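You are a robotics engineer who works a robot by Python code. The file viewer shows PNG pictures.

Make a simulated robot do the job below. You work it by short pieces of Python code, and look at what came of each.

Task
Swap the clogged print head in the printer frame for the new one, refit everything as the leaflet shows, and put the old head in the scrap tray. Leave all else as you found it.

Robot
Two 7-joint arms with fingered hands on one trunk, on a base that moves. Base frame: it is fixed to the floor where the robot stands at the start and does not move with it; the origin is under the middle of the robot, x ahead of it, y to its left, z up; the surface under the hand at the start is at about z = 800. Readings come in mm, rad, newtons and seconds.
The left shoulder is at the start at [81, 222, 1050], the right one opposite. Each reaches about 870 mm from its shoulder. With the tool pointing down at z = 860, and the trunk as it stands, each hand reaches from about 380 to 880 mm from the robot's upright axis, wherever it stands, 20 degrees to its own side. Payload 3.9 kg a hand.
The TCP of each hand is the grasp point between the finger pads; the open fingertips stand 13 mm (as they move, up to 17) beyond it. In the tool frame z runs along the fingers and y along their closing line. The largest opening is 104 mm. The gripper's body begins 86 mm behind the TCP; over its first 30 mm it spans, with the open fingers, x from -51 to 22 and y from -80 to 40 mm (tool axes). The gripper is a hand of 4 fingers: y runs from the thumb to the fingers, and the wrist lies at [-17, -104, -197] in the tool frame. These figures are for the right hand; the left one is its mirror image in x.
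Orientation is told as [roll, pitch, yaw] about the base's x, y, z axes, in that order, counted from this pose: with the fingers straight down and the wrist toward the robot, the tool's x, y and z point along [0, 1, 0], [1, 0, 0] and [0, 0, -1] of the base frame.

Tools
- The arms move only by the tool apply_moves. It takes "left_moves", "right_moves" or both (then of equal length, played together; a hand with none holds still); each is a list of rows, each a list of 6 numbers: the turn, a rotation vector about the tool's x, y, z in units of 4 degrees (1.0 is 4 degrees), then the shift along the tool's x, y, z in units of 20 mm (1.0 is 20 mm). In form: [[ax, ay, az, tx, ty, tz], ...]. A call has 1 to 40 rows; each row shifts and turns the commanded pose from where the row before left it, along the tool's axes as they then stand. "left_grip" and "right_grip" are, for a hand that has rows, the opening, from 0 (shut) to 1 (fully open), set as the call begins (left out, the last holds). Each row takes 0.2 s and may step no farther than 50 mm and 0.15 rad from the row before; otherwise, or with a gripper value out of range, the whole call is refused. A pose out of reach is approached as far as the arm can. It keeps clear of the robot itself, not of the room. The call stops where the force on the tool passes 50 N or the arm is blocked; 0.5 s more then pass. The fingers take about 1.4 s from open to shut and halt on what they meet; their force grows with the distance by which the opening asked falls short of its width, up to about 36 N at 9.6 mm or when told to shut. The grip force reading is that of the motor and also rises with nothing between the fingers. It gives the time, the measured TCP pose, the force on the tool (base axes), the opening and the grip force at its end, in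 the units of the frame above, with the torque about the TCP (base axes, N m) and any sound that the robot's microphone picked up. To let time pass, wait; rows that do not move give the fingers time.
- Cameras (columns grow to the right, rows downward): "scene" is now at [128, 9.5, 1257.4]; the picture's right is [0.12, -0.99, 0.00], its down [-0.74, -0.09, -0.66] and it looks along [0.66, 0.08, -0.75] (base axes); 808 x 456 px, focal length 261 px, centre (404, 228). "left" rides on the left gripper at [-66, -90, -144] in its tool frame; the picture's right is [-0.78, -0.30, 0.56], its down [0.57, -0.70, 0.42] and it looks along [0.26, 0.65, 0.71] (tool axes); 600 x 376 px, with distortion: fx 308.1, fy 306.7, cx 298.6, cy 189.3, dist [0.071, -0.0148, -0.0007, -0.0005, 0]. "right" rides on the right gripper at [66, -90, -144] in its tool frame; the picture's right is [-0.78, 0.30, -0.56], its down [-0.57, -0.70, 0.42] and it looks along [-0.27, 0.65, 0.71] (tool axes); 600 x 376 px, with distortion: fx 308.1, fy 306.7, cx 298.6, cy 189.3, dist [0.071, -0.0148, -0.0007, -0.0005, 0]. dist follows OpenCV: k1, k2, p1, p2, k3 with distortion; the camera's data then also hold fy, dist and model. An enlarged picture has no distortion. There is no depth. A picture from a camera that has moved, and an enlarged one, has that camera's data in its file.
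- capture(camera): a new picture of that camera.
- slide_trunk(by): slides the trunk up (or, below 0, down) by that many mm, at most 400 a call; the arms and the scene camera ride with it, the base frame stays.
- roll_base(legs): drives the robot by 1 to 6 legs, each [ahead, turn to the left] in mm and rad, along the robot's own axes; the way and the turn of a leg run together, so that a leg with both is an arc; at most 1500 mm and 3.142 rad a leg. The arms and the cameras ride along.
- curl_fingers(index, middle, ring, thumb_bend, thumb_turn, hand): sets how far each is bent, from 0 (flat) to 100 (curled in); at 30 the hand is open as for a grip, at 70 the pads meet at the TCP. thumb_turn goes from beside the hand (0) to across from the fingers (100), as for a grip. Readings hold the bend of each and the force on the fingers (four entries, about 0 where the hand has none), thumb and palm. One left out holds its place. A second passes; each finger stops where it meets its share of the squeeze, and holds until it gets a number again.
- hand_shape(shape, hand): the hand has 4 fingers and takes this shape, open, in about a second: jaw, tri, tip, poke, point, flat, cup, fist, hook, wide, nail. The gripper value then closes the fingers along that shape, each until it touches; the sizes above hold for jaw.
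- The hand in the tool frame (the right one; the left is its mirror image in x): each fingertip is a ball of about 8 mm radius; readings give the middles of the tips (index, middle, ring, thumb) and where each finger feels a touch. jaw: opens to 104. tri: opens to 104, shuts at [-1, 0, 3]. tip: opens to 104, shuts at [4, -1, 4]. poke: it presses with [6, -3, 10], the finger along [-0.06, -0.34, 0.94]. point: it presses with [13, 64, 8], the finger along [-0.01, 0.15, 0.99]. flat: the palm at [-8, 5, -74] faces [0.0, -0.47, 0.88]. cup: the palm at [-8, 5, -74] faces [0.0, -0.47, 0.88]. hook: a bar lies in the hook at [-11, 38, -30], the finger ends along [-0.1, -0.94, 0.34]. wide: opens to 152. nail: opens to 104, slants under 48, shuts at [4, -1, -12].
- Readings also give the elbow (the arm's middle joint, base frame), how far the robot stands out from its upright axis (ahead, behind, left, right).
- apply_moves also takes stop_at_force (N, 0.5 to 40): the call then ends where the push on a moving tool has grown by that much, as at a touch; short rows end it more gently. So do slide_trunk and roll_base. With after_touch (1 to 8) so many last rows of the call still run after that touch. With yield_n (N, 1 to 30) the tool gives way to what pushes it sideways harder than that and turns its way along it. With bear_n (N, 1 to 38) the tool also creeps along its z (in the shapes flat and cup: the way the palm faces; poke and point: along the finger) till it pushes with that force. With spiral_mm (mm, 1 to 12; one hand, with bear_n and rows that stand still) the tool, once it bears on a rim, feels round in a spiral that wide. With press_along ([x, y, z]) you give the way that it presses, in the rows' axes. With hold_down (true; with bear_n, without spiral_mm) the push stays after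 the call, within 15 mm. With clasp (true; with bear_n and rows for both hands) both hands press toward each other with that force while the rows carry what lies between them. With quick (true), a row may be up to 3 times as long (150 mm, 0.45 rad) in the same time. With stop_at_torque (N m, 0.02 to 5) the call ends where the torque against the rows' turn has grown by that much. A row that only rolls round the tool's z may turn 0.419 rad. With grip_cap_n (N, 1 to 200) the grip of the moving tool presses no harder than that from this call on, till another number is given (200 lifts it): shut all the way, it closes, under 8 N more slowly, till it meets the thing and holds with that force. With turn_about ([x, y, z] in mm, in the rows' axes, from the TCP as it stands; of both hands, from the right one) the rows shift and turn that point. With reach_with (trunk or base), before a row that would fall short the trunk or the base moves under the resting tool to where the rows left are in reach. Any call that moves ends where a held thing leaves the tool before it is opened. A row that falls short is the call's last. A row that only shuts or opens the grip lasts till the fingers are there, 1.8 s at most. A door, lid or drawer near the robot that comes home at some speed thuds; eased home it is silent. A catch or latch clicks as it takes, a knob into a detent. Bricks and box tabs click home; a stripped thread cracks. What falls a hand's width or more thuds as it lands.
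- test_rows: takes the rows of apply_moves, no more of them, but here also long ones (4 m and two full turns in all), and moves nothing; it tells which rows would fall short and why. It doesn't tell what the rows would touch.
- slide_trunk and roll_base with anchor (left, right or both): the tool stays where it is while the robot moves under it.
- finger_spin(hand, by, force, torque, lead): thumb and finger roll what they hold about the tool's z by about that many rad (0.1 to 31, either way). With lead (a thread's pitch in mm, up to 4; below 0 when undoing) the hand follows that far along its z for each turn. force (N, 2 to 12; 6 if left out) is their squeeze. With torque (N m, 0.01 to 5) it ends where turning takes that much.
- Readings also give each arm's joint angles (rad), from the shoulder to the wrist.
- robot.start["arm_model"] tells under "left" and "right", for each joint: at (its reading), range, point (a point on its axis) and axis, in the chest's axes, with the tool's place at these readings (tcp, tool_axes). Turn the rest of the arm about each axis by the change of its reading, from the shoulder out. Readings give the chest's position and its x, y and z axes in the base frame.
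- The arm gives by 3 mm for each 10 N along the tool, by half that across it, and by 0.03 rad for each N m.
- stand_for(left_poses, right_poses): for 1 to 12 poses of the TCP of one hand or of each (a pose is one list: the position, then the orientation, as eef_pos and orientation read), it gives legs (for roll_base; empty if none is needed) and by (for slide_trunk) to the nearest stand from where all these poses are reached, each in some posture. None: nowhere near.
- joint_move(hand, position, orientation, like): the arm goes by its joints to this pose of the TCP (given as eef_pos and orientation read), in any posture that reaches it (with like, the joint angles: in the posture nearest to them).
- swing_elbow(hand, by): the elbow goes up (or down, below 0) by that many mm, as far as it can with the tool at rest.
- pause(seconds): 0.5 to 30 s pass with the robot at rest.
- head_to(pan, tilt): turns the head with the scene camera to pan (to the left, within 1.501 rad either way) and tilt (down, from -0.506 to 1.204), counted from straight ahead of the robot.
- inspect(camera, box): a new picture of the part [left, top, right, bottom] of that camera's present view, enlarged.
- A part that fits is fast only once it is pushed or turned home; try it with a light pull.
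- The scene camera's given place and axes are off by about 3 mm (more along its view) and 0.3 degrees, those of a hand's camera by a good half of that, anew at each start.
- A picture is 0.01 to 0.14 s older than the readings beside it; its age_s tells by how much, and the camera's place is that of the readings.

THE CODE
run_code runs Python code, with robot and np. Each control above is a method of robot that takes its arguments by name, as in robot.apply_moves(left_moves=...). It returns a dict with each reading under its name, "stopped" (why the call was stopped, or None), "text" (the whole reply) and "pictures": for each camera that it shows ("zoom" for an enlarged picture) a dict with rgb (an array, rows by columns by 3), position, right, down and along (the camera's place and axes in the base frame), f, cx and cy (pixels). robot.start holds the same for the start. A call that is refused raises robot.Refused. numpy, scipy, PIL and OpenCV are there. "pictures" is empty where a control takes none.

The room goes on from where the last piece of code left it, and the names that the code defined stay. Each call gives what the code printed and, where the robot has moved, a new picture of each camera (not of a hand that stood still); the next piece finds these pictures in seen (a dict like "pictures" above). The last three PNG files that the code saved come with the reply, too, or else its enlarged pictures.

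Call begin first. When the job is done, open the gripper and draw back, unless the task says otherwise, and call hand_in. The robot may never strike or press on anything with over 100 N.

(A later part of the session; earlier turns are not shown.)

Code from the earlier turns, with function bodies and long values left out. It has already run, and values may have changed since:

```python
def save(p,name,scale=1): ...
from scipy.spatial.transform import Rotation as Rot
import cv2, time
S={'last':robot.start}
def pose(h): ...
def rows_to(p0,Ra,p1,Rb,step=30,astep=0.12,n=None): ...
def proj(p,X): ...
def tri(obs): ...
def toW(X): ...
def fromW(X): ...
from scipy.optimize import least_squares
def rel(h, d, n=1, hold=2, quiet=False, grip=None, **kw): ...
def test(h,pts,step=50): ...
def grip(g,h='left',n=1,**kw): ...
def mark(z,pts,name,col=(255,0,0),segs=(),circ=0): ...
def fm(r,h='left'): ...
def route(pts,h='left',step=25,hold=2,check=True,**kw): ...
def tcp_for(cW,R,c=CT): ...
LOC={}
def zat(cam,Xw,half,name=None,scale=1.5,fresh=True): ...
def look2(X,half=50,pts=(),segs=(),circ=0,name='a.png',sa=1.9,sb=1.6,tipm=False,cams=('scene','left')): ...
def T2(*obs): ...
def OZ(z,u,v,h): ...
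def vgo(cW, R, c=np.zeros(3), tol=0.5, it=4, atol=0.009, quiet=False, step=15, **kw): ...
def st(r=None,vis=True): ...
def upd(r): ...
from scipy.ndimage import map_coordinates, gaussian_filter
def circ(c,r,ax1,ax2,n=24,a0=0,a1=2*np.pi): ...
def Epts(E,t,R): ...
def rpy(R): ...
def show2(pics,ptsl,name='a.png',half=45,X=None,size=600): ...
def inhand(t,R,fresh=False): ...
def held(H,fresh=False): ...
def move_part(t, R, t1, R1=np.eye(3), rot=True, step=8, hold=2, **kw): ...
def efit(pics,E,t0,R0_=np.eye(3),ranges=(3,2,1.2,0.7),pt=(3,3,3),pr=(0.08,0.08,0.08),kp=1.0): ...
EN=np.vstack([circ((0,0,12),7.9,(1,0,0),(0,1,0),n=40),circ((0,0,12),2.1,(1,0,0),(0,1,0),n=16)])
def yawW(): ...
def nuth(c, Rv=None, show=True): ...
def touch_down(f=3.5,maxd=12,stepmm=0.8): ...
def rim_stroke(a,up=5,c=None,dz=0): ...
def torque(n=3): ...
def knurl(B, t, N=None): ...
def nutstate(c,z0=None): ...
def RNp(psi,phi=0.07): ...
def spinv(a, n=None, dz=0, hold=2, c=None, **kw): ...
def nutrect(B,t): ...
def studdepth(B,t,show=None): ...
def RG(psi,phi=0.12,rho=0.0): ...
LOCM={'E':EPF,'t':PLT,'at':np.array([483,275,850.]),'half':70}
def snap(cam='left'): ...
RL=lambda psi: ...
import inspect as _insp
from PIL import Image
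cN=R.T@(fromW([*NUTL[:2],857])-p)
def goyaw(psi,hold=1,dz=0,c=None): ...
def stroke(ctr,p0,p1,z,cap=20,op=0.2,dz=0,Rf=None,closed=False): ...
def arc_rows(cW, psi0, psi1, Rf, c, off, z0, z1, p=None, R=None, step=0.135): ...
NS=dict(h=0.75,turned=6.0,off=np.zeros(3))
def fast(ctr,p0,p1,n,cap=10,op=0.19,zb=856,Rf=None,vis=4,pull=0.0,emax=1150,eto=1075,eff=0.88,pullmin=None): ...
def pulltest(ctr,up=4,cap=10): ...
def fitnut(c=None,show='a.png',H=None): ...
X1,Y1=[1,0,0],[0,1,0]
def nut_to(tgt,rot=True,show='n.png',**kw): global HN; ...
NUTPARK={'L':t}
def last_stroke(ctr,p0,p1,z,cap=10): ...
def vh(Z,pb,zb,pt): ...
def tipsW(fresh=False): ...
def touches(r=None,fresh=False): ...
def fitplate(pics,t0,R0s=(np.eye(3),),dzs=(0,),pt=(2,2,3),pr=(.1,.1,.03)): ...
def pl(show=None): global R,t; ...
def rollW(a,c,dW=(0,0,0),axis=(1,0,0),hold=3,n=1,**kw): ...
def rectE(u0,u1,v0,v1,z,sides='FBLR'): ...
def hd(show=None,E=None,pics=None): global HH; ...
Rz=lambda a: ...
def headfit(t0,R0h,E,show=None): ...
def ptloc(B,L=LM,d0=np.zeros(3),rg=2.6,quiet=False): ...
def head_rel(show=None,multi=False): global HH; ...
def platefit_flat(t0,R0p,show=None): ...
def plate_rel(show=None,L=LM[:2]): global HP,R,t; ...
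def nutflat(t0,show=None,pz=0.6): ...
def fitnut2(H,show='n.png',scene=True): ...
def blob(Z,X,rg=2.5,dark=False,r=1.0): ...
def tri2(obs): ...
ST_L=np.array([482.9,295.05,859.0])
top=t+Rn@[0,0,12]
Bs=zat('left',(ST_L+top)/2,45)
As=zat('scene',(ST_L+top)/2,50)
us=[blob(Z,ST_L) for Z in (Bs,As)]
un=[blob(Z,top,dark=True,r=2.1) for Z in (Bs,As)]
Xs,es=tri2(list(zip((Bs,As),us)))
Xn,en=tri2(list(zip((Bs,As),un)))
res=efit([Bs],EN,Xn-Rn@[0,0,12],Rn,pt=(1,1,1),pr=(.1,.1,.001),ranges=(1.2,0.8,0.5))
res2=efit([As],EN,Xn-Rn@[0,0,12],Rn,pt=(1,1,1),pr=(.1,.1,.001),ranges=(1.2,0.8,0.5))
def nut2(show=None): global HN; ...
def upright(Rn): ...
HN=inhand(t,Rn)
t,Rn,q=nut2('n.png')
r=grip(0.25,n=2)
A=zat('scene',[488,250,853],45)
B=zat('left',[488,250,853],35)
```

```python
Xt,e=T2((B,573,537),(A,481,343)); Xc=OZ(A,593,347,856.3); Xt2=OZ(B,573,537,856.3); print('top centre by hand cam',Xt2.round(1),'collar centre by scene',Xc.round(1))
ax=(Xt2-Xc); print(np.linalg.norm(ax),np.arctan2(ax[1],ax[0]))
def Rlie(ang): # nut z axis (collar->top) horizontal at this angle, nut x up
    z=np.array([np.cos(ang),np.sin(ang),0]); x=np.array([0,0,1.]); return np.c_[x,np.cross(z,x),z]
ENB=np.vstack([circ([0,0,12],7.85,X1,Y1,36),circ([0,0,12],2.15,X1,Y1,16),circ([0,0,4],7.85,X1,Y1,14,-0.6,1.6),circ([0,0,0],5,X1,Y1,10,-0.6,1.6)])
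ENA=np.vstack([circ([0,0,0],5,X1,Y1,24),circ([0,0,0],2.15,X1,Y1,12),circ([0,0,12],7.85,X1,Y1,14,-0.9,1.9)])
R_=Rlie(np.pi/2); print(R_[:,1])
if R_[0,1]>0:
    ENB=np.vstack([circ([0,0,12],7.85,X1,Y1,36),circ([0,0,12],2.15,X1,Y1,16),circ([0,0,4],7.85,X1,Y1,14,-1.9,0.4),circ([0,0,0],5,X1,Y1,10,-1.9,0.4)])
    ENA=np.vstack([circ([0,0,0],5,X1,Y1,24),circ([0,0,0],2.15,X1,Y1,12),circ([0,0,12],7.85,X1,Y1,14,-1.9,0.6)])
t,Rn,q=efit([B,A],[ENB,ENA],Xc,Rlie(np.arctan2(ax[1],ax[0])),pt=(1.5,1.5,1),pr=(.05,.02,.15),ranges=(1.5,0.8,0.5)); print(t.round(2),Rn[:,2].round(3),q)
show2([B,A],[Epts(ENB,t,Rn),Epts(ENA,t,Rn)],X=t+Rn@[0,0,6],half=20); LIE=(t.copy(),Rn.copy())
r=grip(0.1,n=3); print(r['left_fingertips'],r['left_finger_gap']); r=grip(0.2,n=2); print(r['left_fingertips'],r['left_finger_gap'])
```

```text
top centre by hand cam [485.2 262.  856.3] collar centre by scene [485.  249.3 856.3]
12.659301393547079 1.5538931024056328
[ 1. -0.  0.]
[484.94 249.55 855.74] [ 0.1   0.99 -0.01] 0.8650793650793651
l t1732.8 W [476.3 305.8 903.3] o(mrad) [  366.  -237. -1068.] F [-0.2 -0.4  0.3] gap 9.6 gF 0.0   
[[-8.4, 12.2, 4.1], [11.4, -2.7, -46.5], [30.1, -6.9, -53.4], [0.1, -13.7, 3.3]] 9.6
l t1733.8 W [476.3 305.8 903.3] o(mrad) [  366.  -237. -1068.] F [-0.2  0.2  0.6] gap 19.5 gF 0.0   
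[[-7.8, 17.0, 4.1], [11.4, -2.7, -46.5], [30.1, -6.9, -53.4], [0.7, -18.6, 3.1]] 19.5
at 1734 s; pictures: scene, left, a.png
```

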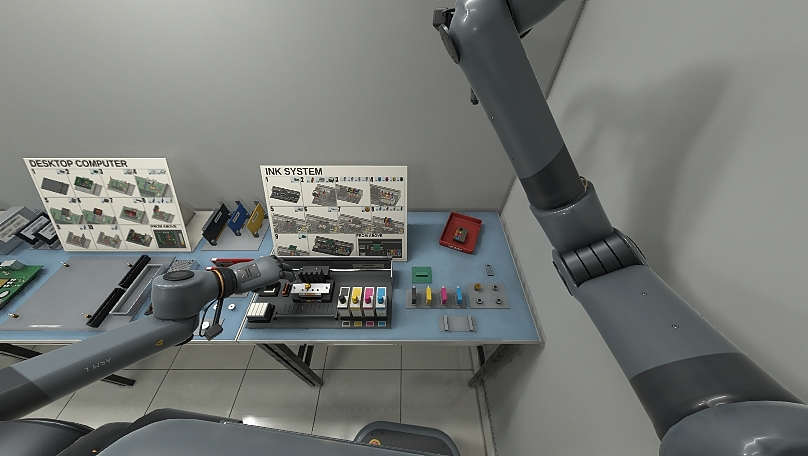

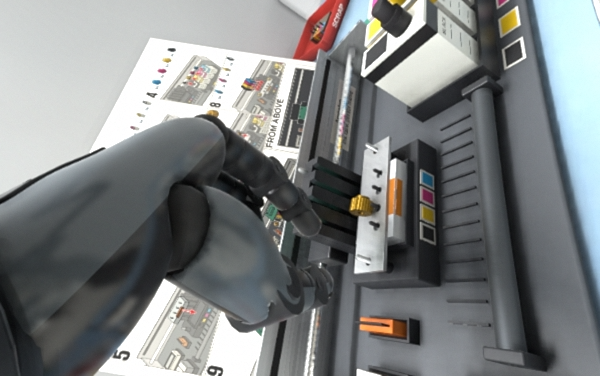

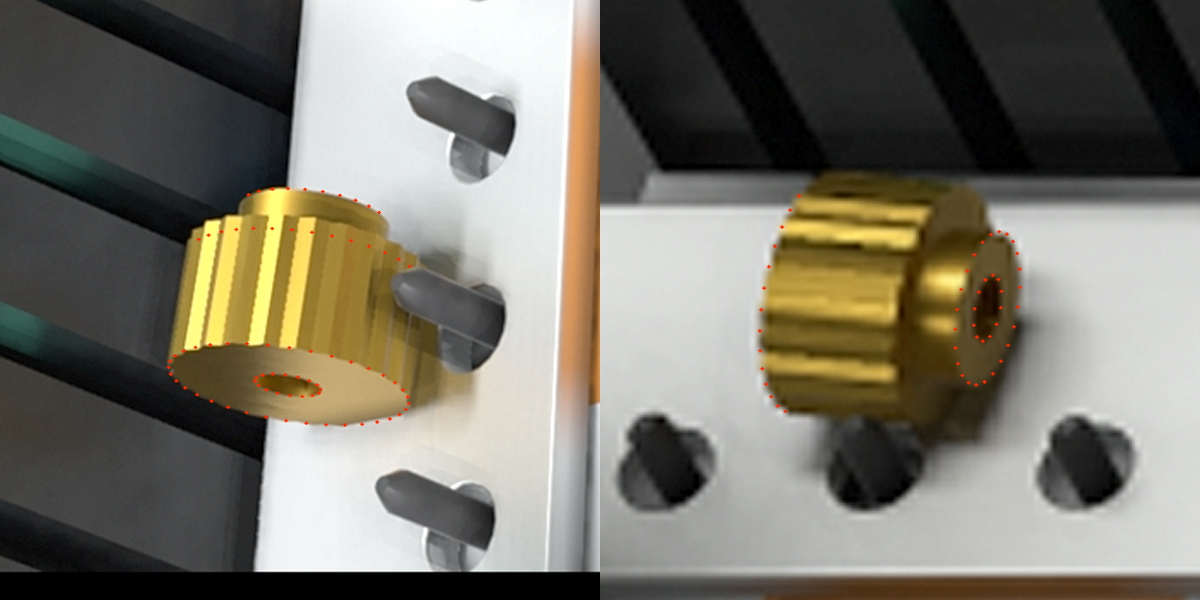

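```python
def pinchR(ang,rho,a=(-8.2,12.2,4.2),b=(0.1,-13.7,3.3),slope=0.0):
    d=np.array(a)-np.array(b); d/=np.linalg.norm(d); want=np.array([np.cos(ang)*np.cos(slope),np.sin(ang)*np.cos(slope),np.sin(slope)])
    s=least_squares(lambda x: toW(RG(x[0],x[1],rho)@d)-want,[ang+0.25,0.1]); return RG(s.x[0],s.x[1],rho),s.x,(np.array(a)+np.array(b))/2
t,Rn=LIE; mid=t+Rn@[0,0,6]; ang=np.arctan2(-Rn[1,2],-Rn[0,2])
RF,x,cF=pinchR(ang,0.5); print(x,cF,mid)
r=upd(robot.swing_elbow(hand='left',by=-150)); print(r['left_elbow'],r['left_joint angles'])
route([(tcp_for([mid[0]-3,mid[1]+8,905],RF,cF),RF)],step=10)
for z in (885,870,862,858.8):
    vgo([mid[0]+1.2,mid[1],z],RF,c=cF,it=2,stop_at_force=2.5,step=5 if z>865 else 2); touches(None,True)
    if S['last']['stopped'] or np.linalg.norm(fm(S['last']))>2.0: break
A,B=look2(mid,half=35)
```

```text
[-1.41  0.18] [-4.05 -0.75  3.75] [485.53 255.52 855.7 ]
[-31.6, 404.5, 1089.2] [-0.464, 0.682, 0.22, 1.766, -1.536, 0.841, 1.529]
l t1737.1 W [482.8 264.3 910.6] o(mrad) [  496.  -181. -1417.] F [-0.2  1.1 -0.5] gap 19.5 gF 0.0   
  elbow [-5.0, 413.4, 1088.9] [-0.372, 0.726, 0.136, 1.749, -1.494, 0.958, 1.271]
vgo it 2 err [-0.02 -0.3   0.  ] ang [-0. -7.  2.] n -76 F [0.5 0.1 0.4]
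   tips [[486.4, 237.7, 886.1], [475.0, 265.3, 935.4], [486.9, 274.1, 949.3], [487.8, 274.3, 884.6]]
   touch [None, None, None, None] [0.0, 0.0, 0.0, 0.0, 0.0, 0.1] F [ 0.1  0.2 -0.2] gap 19.5
vgo it 1 err [ 0.05 -0.09 -0.11] ang [-1. -7.  1.] n -78 F [-0.2  0.3 -0.5]
   tips [[486.3, 237.5, 871.2], [474.9, 265.0, 920.5], [486.9, 273.8, 934.4], [487.7, 274.1, 869.7]]
   touch [None, None, None, None] [0.0, 0.1, 0.1, 0.0, 0.0, 0.1] F [-0.  -0.5  0.1] gap 19.5
vgo it 2 err [-0.05  0.46  0.23] ang [ 0. -7.  2.] n -69 F [ 0.2 -0.7  0.5]
   tips [[486.5, 236.9, 862.9], [475.0, 264.5, 912.1], [487.0, 273.3, 926.1], [487.8, 273.5, 861.3]]
   touch [None, None, None, None] [0.0, 0.0, 0.1, 0.0, 0.0, 0.0] F [ 0.1 -0.   0.3] gap 19.5
STOP stopped in row 3 (left hand): the force on the tool changed by as much as was asked; the commanded pose now lies on the row's line, as far along as the tool got
vgo it 0 err [-0.05  0.47 -2.97] ang [ 0. -7.  2.] n -69 F [ 0.7 -0.4  0.2]
   tips [[486.2, 237.9, 862.1], [474.6, 265.5, 911.3], [486.6, 274.2, 925.3], [487.6, 274.5, 860.5]]
   touch [None, None, None, [488.2, 275.1, 849.6]] [0.0, 0.0, 0.1, 0.0, 0.9, 0.0] F [ 0.7 -0.4  0.2] gap 19.7
  loc n 261 -67 vTCP [488.3 256.5 866.2] balls [array([489.5, 238.6, 858.9]), array([489.1, 272.9, 856.7])]
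at 1744 s; pictures: scene, left, a.png
```

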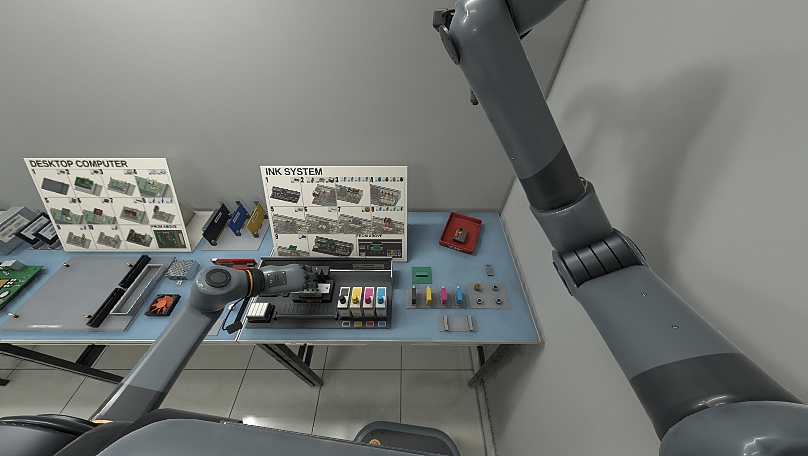

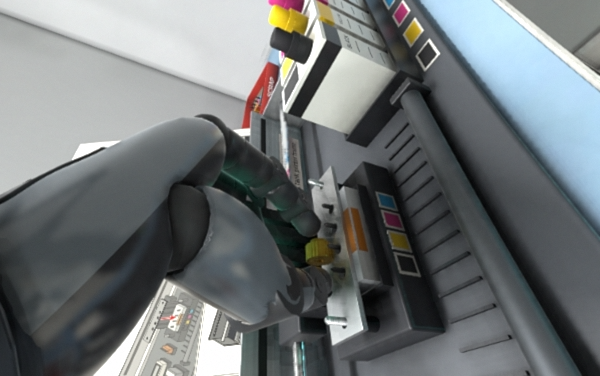

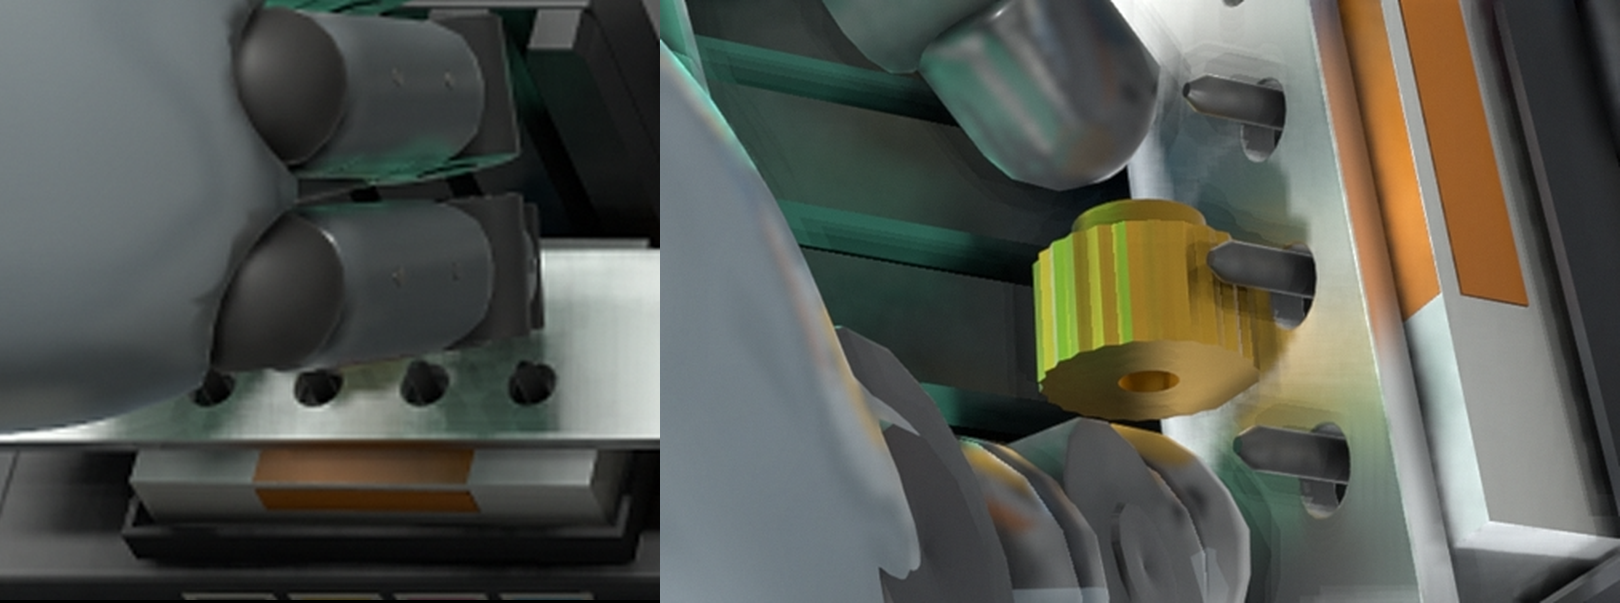

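```python
r=rollW(0.105,np.array(S['last']['left_fingertips'][3]),dW=(-0.6,-0.6,0.2),n=3,stop_at_force=3); touches(r,True); print(r['stopped'])
if not r['stopped']:
    r=grip(0.12,n=2,grip_cap_n=6); touches(r,True)
    r=grip(0.0,n=4,grip_cap_n=6); touches(r,True)
B=zat('left',mid,25); save(B,'z.png',1.6)
```

```text
tips [[486.4, 237.3, 859.1], [474.8, 259.7, 910.9], [486.7, 267.0, 925.7], [487.7, 273.9, 861.3]]
   touch [[487.2, 235.3, 849.2], None, None, None] [2.9, 0.0, 0.0, 0.1, 0.0, 0.0] F [ 0.2 -0.1  2.7] gap 20.6
None
l t1746.6 W [488.  256.5 865.4] o(mrad) [  511.   -79. -1415.] F [-0.3  0.7  0. ] gap 14.0 gF 4.7   
   tips [[484.3, 242.8, 858.6], [470.5, 259.3, 916.3], [483.6, 266.9, 930.1], [486.2, 268.7, 861.5]]
   touch [[485.6, 247.6, 856.8], None, None, [486.0, 261.9, 861.3]] [2.7, 0.1, 0.1, 0.0, 2.1, 0.0] F [-0.2 -0.3  1.9] gap 14.0
l t1747.8 W [488.  256.3 865.7] o(mrad) [  511.   -79. -1415.] F [-0.8  0.7  1.7] gap 11.9 gF 6.0   
   tips [[484.8, 244.0, 859.2], [469.8, 258.5, 919.5], [481.7, 264.9, 935.1], [487.3, 268.0, 861.3]]
   touch [[485.4, 248.0, 856.0], None, None, [486.7, 262.1, 861.8]] [6.2, 0.1, 0.0, 0.0, 4.3, 0.0] F [-0.1 -0.4  1.4] gap 11.9
at 1748 s; pictures: scene, left, z.png
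```

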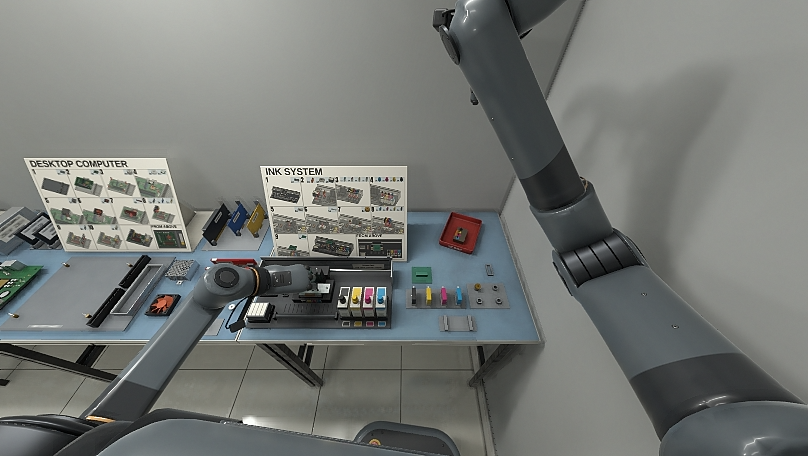

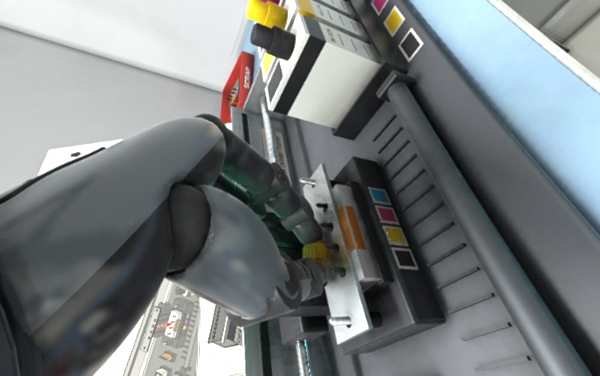

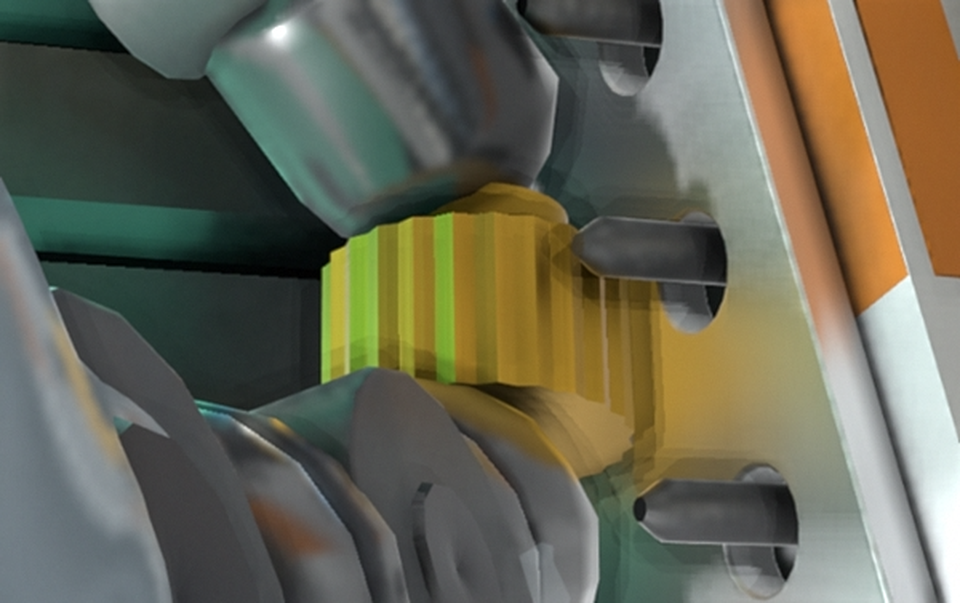

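```python
print(LIE, cN, NUTPARK, NS)
r=upd(robot.pause(seconds=0.5)); st(r); touches(r)
look2(np.array([485,255,857.]),half=35)
print(r['text'])
```

```text
(array([484.94, 249.55, 855.74]), array([[ 0.  ,  1.  ,  0.1 ],
       [ 0.01, -0.1 ,  1.  ],
       [ 1.  ,  0.  , -0.01]])) [-3.15 -0.65  4.38] {'L': (array([ 508.11, -224.94,  812.13]), array([[ 0.97, -0.02, -0.25],
       [ 0.  ,  1.  , -0.08],
       [ 0.25,  0.07,  0.97]])), 'R': (array([393.52, -52.22, 801.  ]), array([[1., 0., 0.],
       [0., 1., 0.],
       [0., 0., 1.]]))} {'h': 2.45, 'turned': 24.300000000000008, 'off': array([ 0.9 , -0.23,  0.49])}
   Fm [-0.4 -0.3  1.9] fing [6.3, 4.2] bend [69.0, 65.0] idx [484.8 243.9 859.2] th [487.3 268.  861.3]  
   tips [[484.8, 243.9, 859.2], [469.8, 258.4, 919.5], [481.7, 264.9, 935.1], [487.3, 268.0, 861.3]]
   touch [[484.1, 246.7, 856.6], None, None, [487.0, 261.0, 861.8]] [6.3, 0.0, 0.0, 0.1, 4.2, 0.1] F [-0.4 -0.3  1.9] gap 12.0
  loc n 286 -70 vTCP [488.1 255.1 864.8] balls [array([488.1, 245. , 856.1]), array([488.8, 266.8, 857.3])]
time_s: 1748.3
left_eef_pos: [454.1, 312.5, 865.7]
left_orientation: [0.511, -0.079, -1.296]
left_force: [-0.4, -0.8, 1.7]
left_mean force: [-0.32, -0.32, 1.92]
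left_wrist_torque: [-0.04, -0.04, 0.0]
left_finger_gap: 12.0
left_gripper_force: 6.0
left_shape: tip
left_bend: [69.0, 100.0, 100.0, 65.0, 100.0]
left_finger forces: [6.3, 0.0, 0.0, 0.1, 4.2, 0.1]
left_fingertips: [[-7.5, 10.1, 3.2], [11.5, -1.7, -56.6], [30.4, -5.0, -64.3], [-0.2, -13.0, 2.7]]
left_touch: [[-8.9, 7.1, 5.1], -, -, [-1.4, -6.2, 2.1]]
left_joint angles: [-0.333, 0.698, 0.049, 1.693, -1.63, 0.881, 1.258]
left_elbow: [6.4, 408.4, 1078.9]
right_eef_pos: [680.0, -63.3, 1332.6]
right_orientation: [-0.003, -0.401, 0.002]
right_force: [-0.2, 0.0, 0.7]
right_mean force: [-0.11, 0.03, -0.08]
right_wrist_torque: [0.02, 0.0, -0.04]
right_finger_gap: 103.8
right_gripper_force: 0.1
right_shape: jaw
right_bend: [30.0, 30.0, 30.0, 30.0, 98.0]
right_finger forces: [0.1, 0.0, 0.0, 0.0, 0.1, 0.0]
right_fingertips: [[12.4, 59.1, 2.5], [-11.3, 59.6, 4.2], [-34.5, 59.8, 0.1], [0.2, -60.3, 1.5]]
right_joint angles: [1.1, 0.281, -0.374, 1.696, 0.131, -1.679, 0.651]
right_elbow: [358.4, -237.0, 1201.0]
trunk travel left (down, up): [-748.0, 192.0]
robot x, y, heading: [0.5, 2.6, -0.003]
stands out: [748.0, 235.0, 499.0, 302.0]
chest position: [0.9, -0.1, 1293.9]
chest axes: [[1.0, 0.0, 0.0001], [0.0, 1.0, 0.0001], [-0.0001, -0.0001, 1.0]]
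head pan, tilt: [0.12, 0.846]
at 1748 s; pictures: scene, a.png
```

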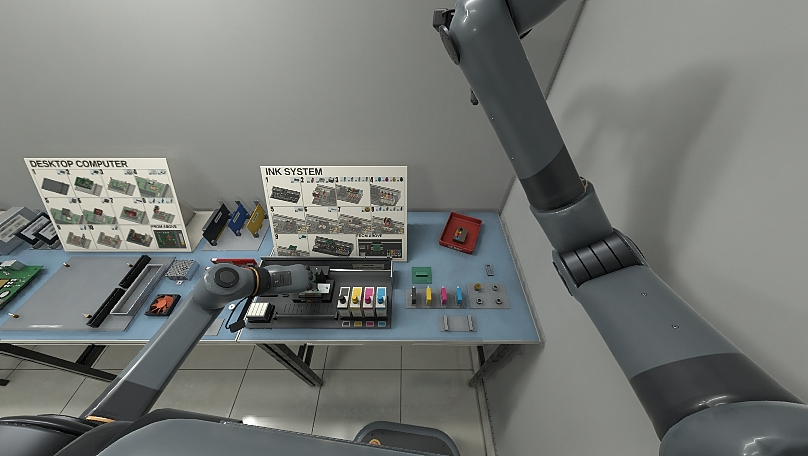

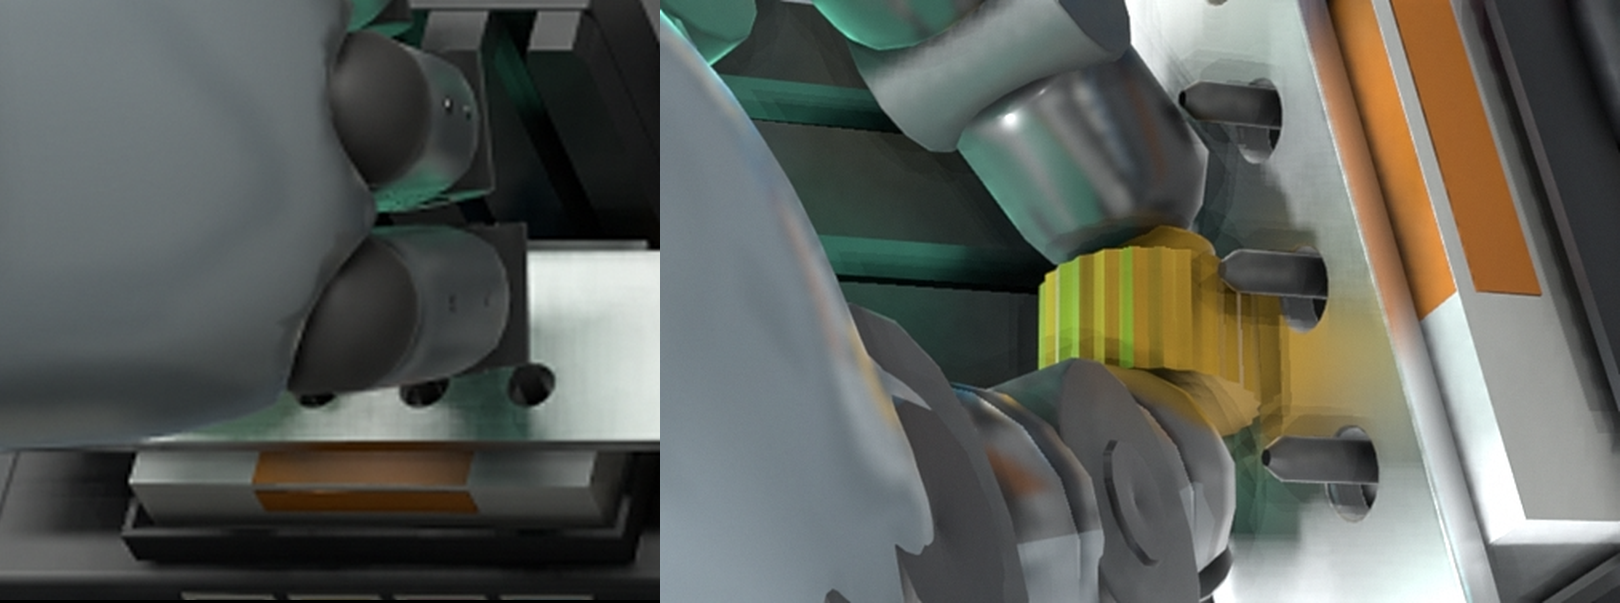

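```python
def fitlie(t0,R0n,E=None,show=None,pt=(1.5,1.5,1.5),pr=(.08,.08,.08)):
    B=zat('left',t0+R0n@[0,0,6],26)
    E=ENB if E is None else E
    t,Rn,q=max([efit([B],E,t0+d,R0n,pt=pt,pr=pr,ranges=(1.5,0.8,0.5)) for d in ([0,0,0],[1,0,-1],[-1,0,1])],key=lambda o:o[2])
    print('  lie',t.round(1),'axis',Rn[:,2].round(2),'q %.2f'%q,'n',LOC['left']['n'])
    if show: show2([B],[Epts(E,t,Rn)],X=t+Rn@[0,0,6],half=22,name=show)
    return t,Rn,q
HL=inhand(*LIE,fresh=True)
r=rel('left',[0,0,4],n=2,hold=3); st(r); touches(r)
r=upd(robot.pause(seconds=2)); st(r); touches(r)
t0,R0n=held(HL,True); print(t0)
fitlie(t0,R0n,ENA,show='n1.png'); fitlie(t0,R0n,ENB,show='n2.png')
```

```text
l t1749.4 W [488.6 256.  869. ] o(mrad) [  511.   -79. -1415.] F [-0.4 -0.7 -0.6] gap 11.2 gF 3.0   
   Fm [-0.1  0.  -0.3] fing [2.4, 2.4] bend [69.0, 66.0] idx [484.8 244.3 862.2] th [487.1 269.  864.3]  
   tips [[484.8, 244.3, 862.2], [470.3, 259.8, 919.9], [483.0, 266.3, 934.6], [487.1, 269.0, 864.3]]
   touch [[486.2, 251.4, 861.4], None, None, [485.8, 262.3, 862.9]] [2.4, 0.0, 0.0, 0.1, 2.4, 0.1] F [-0.1  0.  -0.3] gap 11.2
   Fm [-0.1  0.   0.1] fing [2.5, 2.5] bend [69.0, 66.0] idx [484.8 244.2 862.3] th [487.2 268.9 864.5]  
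   tips [[484.8, 244.2, 862.3], [471.3, 259.9, 919.3], [482.7, 265.6, 934.5], [487.2, 268.9, 864.5]]
   touch [[485.0, 251.4, 861.3], None, None, [486.0, 261.3, 863.5]] [2.5, 0.0, 0.1, 0.0, 2.5, 0.0] F [-0.1  0.   0.1] gap 11.2
[484.9  249.83 858.93]
  lie [486.  250.  857.9] axis [ 0.12  0.99 -0.  ] q 0.58 n -72
  lie [486.  250.1 857.9] axis [0.1  0.99 0.01] q 0.50 n -69
at 1751 s; pictures: scene, left, n1.png, n2.png
```

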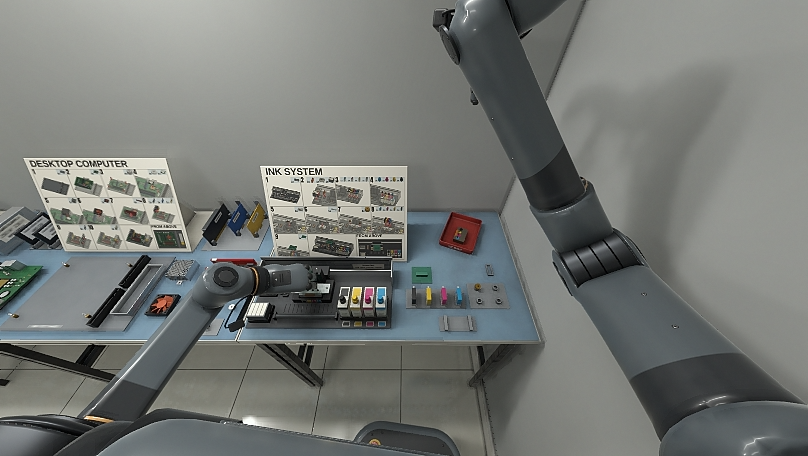

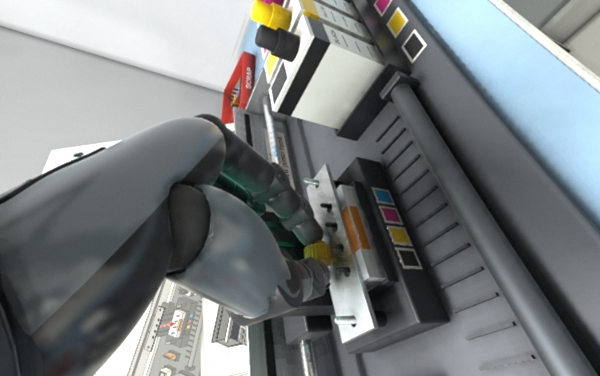

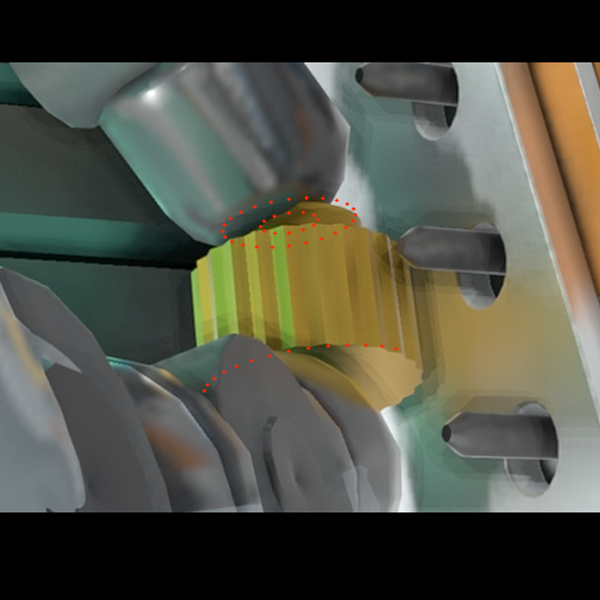

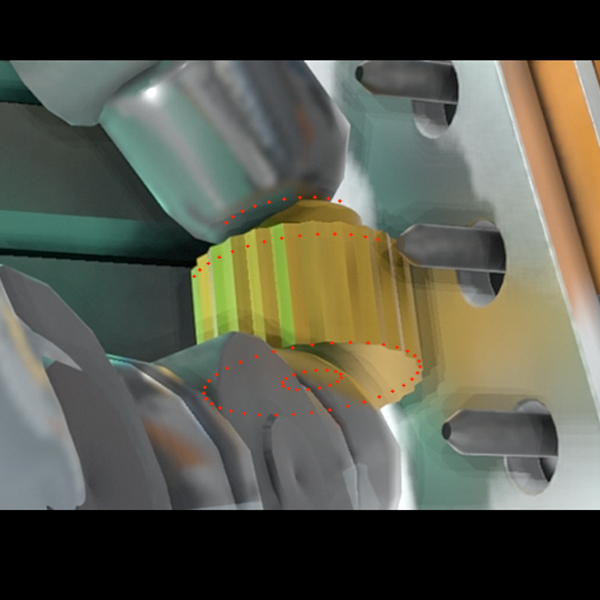

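```python
def crop_nut(name=None):
    c=robot.inspect(camera='left',box=[280,215,370,285])['pictures']['zoom']; return np.asarray(c['rgb']).astype('uint8')
ims=[crop_nut()]
for i in range(2):
    r=upd(robot.pause(seconds=6)); print(r['left_finger forces'],r['left_finger_gap'],r['left_touch'],r['left_fingertips'][0],r['left_fingertips'][3]); ims.append(crop_nut())
Image.fromarray(np.hstack(ims)).save('a.png')
def flow(a,b):
    g=lambda x: cv2.cvtColor(x,cv2.COLOR_RGB2HSV)
    m=lambda x: ((g(x)[...,1]>120)&(g(x)[...,0]>15)&(g(x)[...,0]<45)&(g(x)[...,2]>100))
    for x in (a,b):
        yy,xx=np.nonzero(m(x)); print(len(xx),xx.mean().round(1),yy.mean().round(1),np.percentile(xx,1))
flow(ims[0],ims[2]); print(ims[0].shape)
```

```text
[2.2, 0.0, 0.0, 0.0, 2.2, 0.0] 11.8 [[-5.6, 3.6, 3.5], None, None, [-2.0, -7.4, 3.1]] [-7.5, 10.1, 3.2] [-0.2, -14.3, 2.2]
[2.1, 0.1, 0.1, 0.0, 2.1, 0.0] 11.8 [[-5.7, 4.7, 3.2], None, None, [-1.9, -6.9, 2.8]] [-7.5, 10.1, 3.2] [-0.2, -14.3, 2.2]
14734 290.2 206.8 192.0
14885 284.9 208.0 188.0
(377, 600, 3)
at 1763 s; pictures: scene, a.png
```

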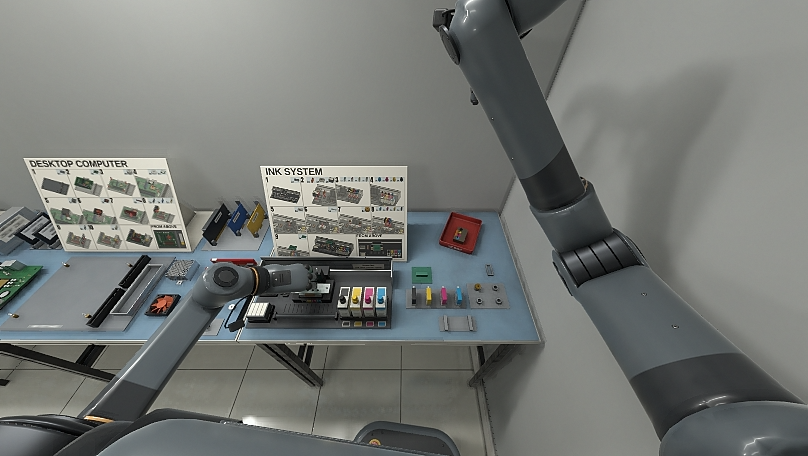

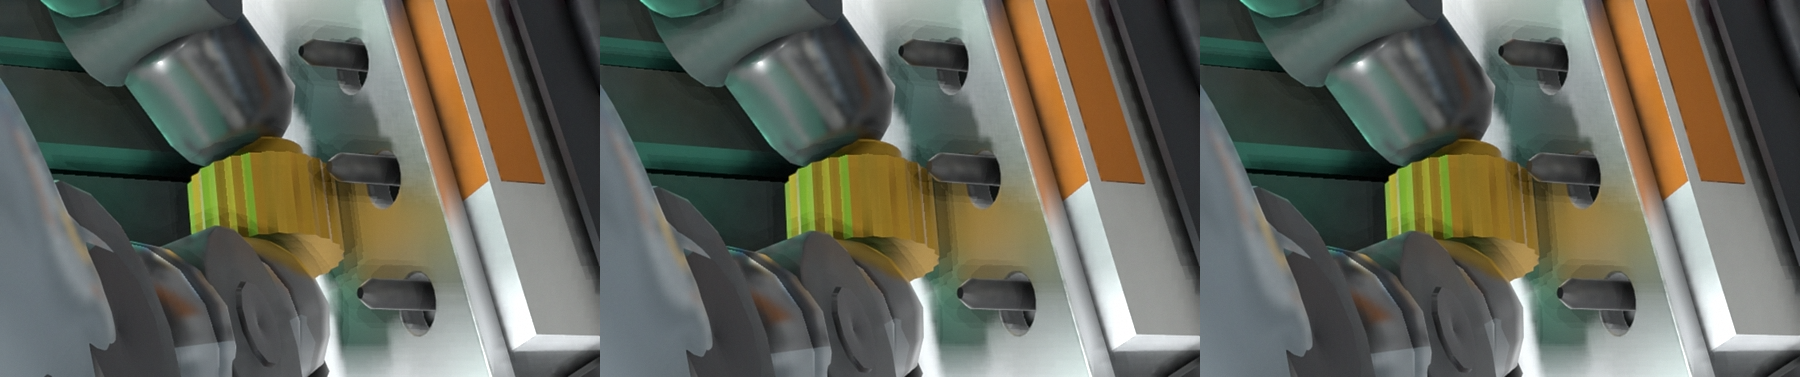

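```python
A=zat('scene',np.array([500,-170,800.]),230); A['scale']=1.9
pts=[[u,v,800.5] for u in range(350,701,50) for v in range(-350,1,50)]
mark(A,pts,'a.png',segs=(),circ=0)
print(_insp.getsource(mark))
R_now=pose('left')[1]
for u,v in [(565,-190),(410,-262),(575,-170)]:
    pl_=[(np.array([480,250,940.]),R_now),(np.array([u,v,930.]),R_now),(np.array([u,v,820.]),R_now)]
    print(u,v,test('left',pl_))
    for psi in (0.2,-0.2,-0.6):
        print('   ',psi,test('left',pl_+[(np.array([u,v,880.]),R_now),(np.array([u,v,880.]),RG(psi,0.12,-0.55)),(np.array([u,v,815.]),RG(psi,0.12,-0.55)),(np.array([u,v,900.]),RG(psi,0.12,-0.55)),(np.array([u,v,900.]),RG(psi,0.12,1.0))]))
```

```text
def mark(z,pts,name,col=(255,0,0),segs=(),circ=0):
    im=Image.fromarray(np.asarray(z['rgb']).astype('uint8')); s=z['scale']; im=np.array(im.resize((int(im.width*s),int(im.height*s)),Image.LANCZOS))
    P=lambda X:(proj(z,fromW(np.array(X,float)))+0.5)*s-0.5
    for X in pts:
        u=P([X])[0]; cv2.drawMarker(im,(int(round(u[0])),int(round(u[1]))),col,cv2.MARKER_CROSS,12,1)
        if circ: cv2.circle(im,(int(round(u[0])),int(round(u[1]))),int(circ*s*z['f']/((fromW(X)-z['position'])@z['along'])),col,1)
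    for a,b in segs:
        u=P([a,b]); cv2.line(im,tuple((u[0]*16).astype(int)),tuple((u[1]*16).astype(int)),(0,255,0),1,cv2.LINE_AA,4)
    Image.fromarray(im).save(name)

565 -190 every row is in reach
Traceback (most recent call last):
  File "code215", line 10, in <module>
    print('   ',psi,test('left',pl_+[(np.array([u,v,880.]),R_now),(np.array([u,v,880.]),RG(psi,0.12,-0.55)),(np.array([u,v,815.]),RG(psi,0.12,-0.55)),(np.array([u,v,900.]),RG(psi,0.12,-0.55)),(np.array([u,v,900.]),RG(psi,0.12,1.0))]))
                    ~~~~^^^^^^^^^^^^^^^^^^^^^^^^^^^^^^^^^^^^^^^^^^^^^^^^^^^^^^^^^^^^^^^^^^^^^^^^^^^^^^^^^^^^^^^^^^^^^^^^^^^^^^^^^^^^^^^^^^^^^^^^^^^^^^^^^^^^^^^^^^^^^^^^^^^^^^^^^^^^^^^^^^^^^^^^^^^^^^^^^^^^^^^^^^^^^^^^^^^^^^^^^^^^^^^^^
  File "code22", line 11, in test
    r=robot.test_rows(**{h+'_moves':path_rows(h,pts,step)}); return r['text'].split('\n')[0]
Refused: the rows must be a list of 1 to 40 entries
at 1763 s; pictures: scene, a.png
```

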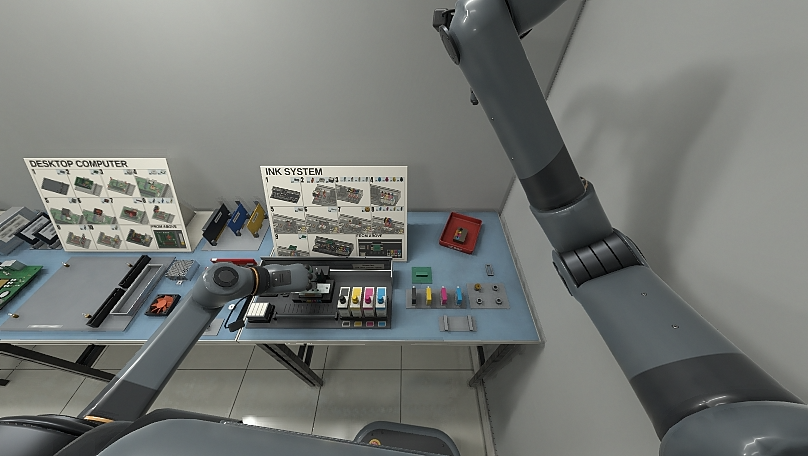

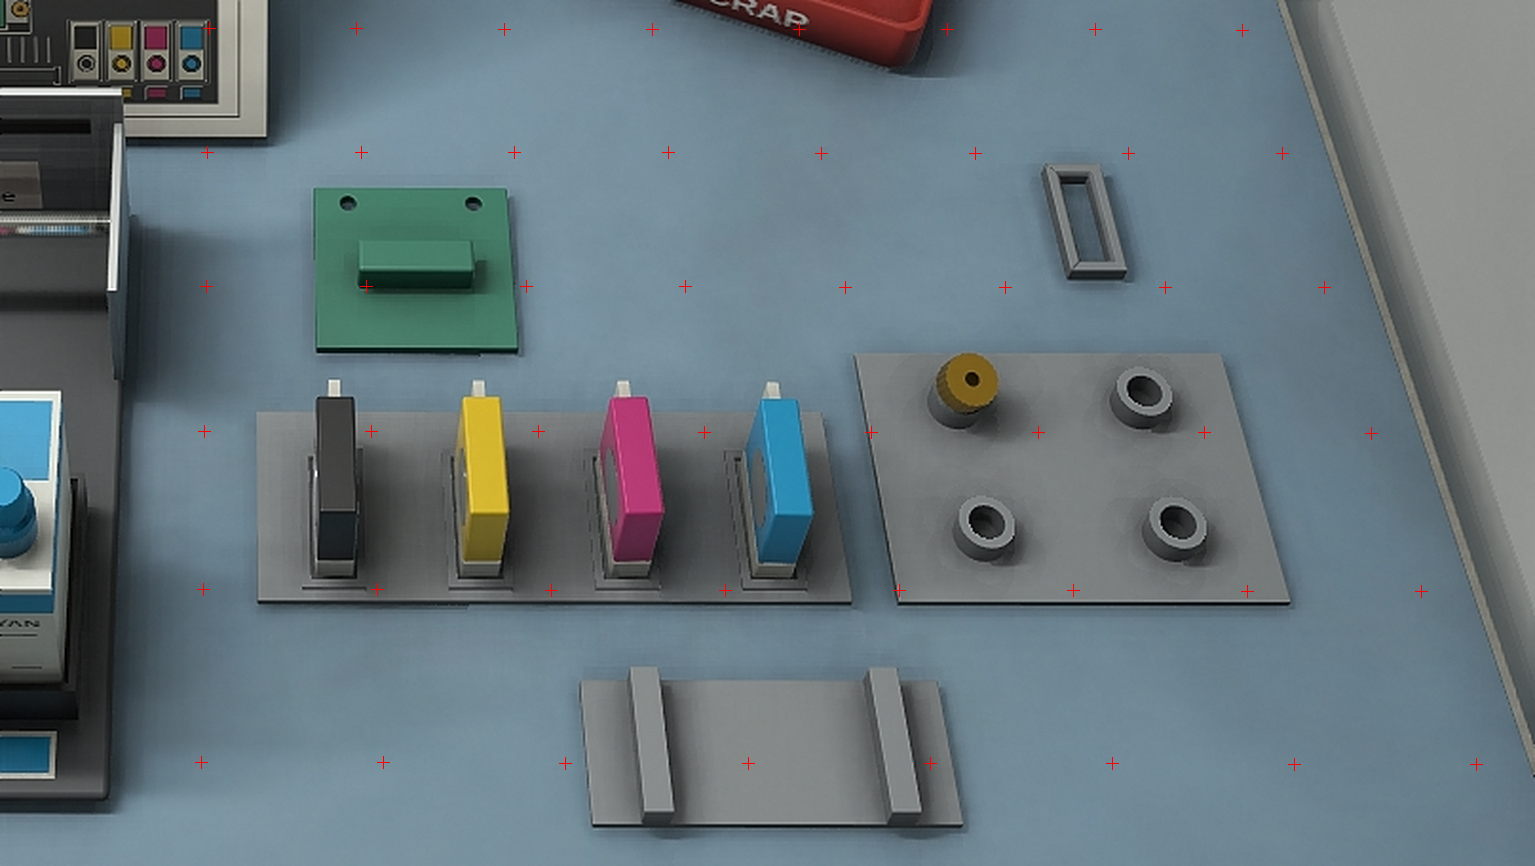

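```python
def test2(pts,h='left'):
    p,R=pose(h); rows=[]
    for t,R1 in pts:
        p1=fromW(t); rows+=rows_to(p,R,p1,R1,150,0.4); p,R=p1,R1
    return robot.test_rows(**{h+'_moves':rows})['text'][:600]
for u,v in [(565,-190),(410,-262)]:
    pl_=[(np.array([480,250,940.]),R_now),(np.array([u,v,930.]),R_now),(np.array([u,v,820.]),R_now)]
    for psi in (0.2,-0.2,-0.6):
        print(u,v,psi,test2(pl_+[(np.array([u,v,880.]),R_now),(np.array([u,v,880.]),RG(psi,0.12,-0.55)),(np.array([u,v,815.]),RG(psi,0.12,-0.55)),(np.array([u,v,900.]),RG(psi,0.12,-0.55)),(np.array([u,v,900.]),RG(psi,0.12,1.0))]))
```

```text
565 -190 0.2 left hand would fall short: row 16, 17 (row 16: the arm would meet the robot's body; short by 0.0 mm and 0.279 rad; no clear posture reaches the last pose from here; with reach_with the robot looks for a place from which the rows are in reach)
left fingertips at the last pose, as now bent (base frame): [[593.0, -119.0, 890.0], [586.0, -160.0, 934.0], [580.0, -159.0, 954.0], [568.0, -125.0, 895.0]]
565 -190 -0.2 left hand would fall short: row 16 (row 16: the arm would meet the robot's body; short by 0.0 mm and 0.349 rad; no clear posture reaches the last pose from here; it does with the tool turned by [-0.349, -0.175, -0.349] rad about the base axes; with reach_with the robot looks for a place from which the rows are in reach)
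left fingertips at the last pose, as now bent (base frame): [[593.0, -124.0, 890.0], [571.0, -159.0, 934.0], [566.0, -155.0, 954.0], [568.0, -119.0, 895.0]]
565 -190 -0.6 every row is in reach
left fingertips at the last pose, as now bent (base frame): [[591.0, -128.0, 890.0], [558.0, -152.0, 934.0], [554.0, -146.0, 954.0], [570.0, -114.0, 895.0]]
410 -262 0.2 left hand would fall short: row 16, 17, 18 (row 16: the arm would meet the robot's body; short by 0.0 mm and 0.087 rad; no clear posture reaches the last pose from here; with reach_with the robot looks for a place from which the rows are in reach)
left fingertips at the last pose, as now bent (base frame): [[447.0, -209.0, 890.0], [441.0, -250.0, 934.0], [435.0, -248.0, 954.0], [423.0, -214.0, 895.0]]
410 -262 -0.2 left hand would fall short: row 16, 17 (row 16: the arm would meet the robot's body; short by 0.0 mm and 0.279 rad; no clear posture reaches the last pose from here; with reach_with the robot looks for a place from which the rows are in reach)
left fingertips at the last pose, as now bent (base frame): [[447.0, -213.0, 890.0], [426.0, -249.0, 934.0], [421.0, -245.0, 954.0], [423.0, -209.0, 895.0]]
410 -262 -0.6 left hand would fall short: row 17 (row 17: the arm would meet the robot's body; short by 0.0 mm and 0.349 rad; no clear posture reaches the last pose from here; it does with the tool turned by [-0.384, -0.017, -0.349] rad about the base axes; with reach_with the robot looks for a place from which the rows are in reach)
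left fingertips at the last pose, as now bent (base frame): [[445.0, -218.0, 890.0], [412.0, -242.0, 934.0], [409.0, -236.0, 954.0], [425.0, -204.0, 895.0]]
at 1763 s; pictures: scene
```

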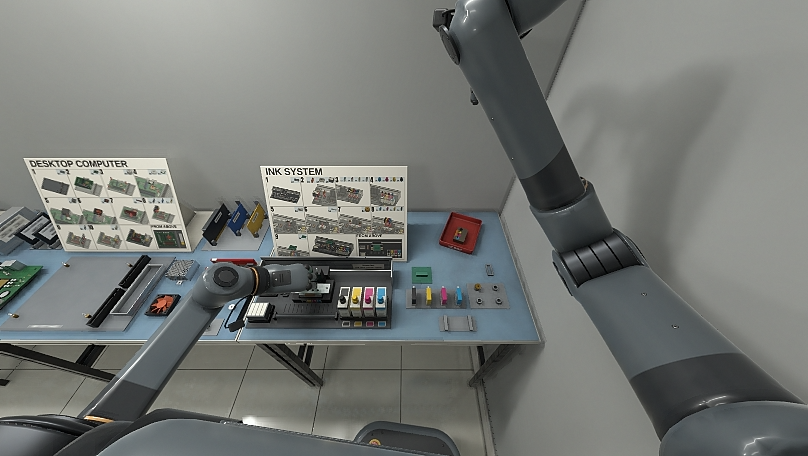

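```python
def ff(r=None):
    r=r or S['last']; return r['left_finger forces'][0],r['left_finger forces'][4],r['left_finger_gap']
def holding(r=None):
    a,b,g=ff(r); return min(a,b)>1.0 and g>6
t,Rn,q=fitlie(*held(HL,True),ENB); HL=inhand(t,Rn)
r=rel('left',[-4,0,24],n=3,hold=1,quiet=True); print(ff())
if holding():
    r=rel('left',[-6,0,52],n=4,hold=0,quiet=True); print(ff())
if holding():
    LOCM['E']=None
    r=route([(np.array([480,60,950.]),R_now),(np.array([540,-80,935.]),R_now),(np.array([570,-178,890.]),R_now),(np.array([572,-178,835.]),R_now)],step=25); print(ff())
    t0,R0n=held(HL,True); print(t0,LOC['left']['n']); fitlie(t0,R0n,ENB,show='n.png')
```

```text
lie [484.9 249.9 858.9] axis [0.11 0.99 0.01] q 0.51 n -67
(2.1, 2.3, 11.8)
(2.2, 2.3, 11.8)
l t1770.9 W [ 569.4 -178.   832.6] o(mrad) [  511.   -79. -1415.] F [ 0.2 -1.1 -0.1] gap 11.2 gF 3.2   
  elbow [260.0, 237.8, 1066.0] [0.579, 0.188, -0.749, 1.147, -2.557, 0.588, 2.382]
(2.1, 2.1, 11.2)
[ 566.11 -183.73  823.88] 0
  lie [ 567.1 -183.3  822.6] axis [0.11 0.99 0.02] q 0.51 n 0
at 1771 s; pictures: scene, left, n.png
```

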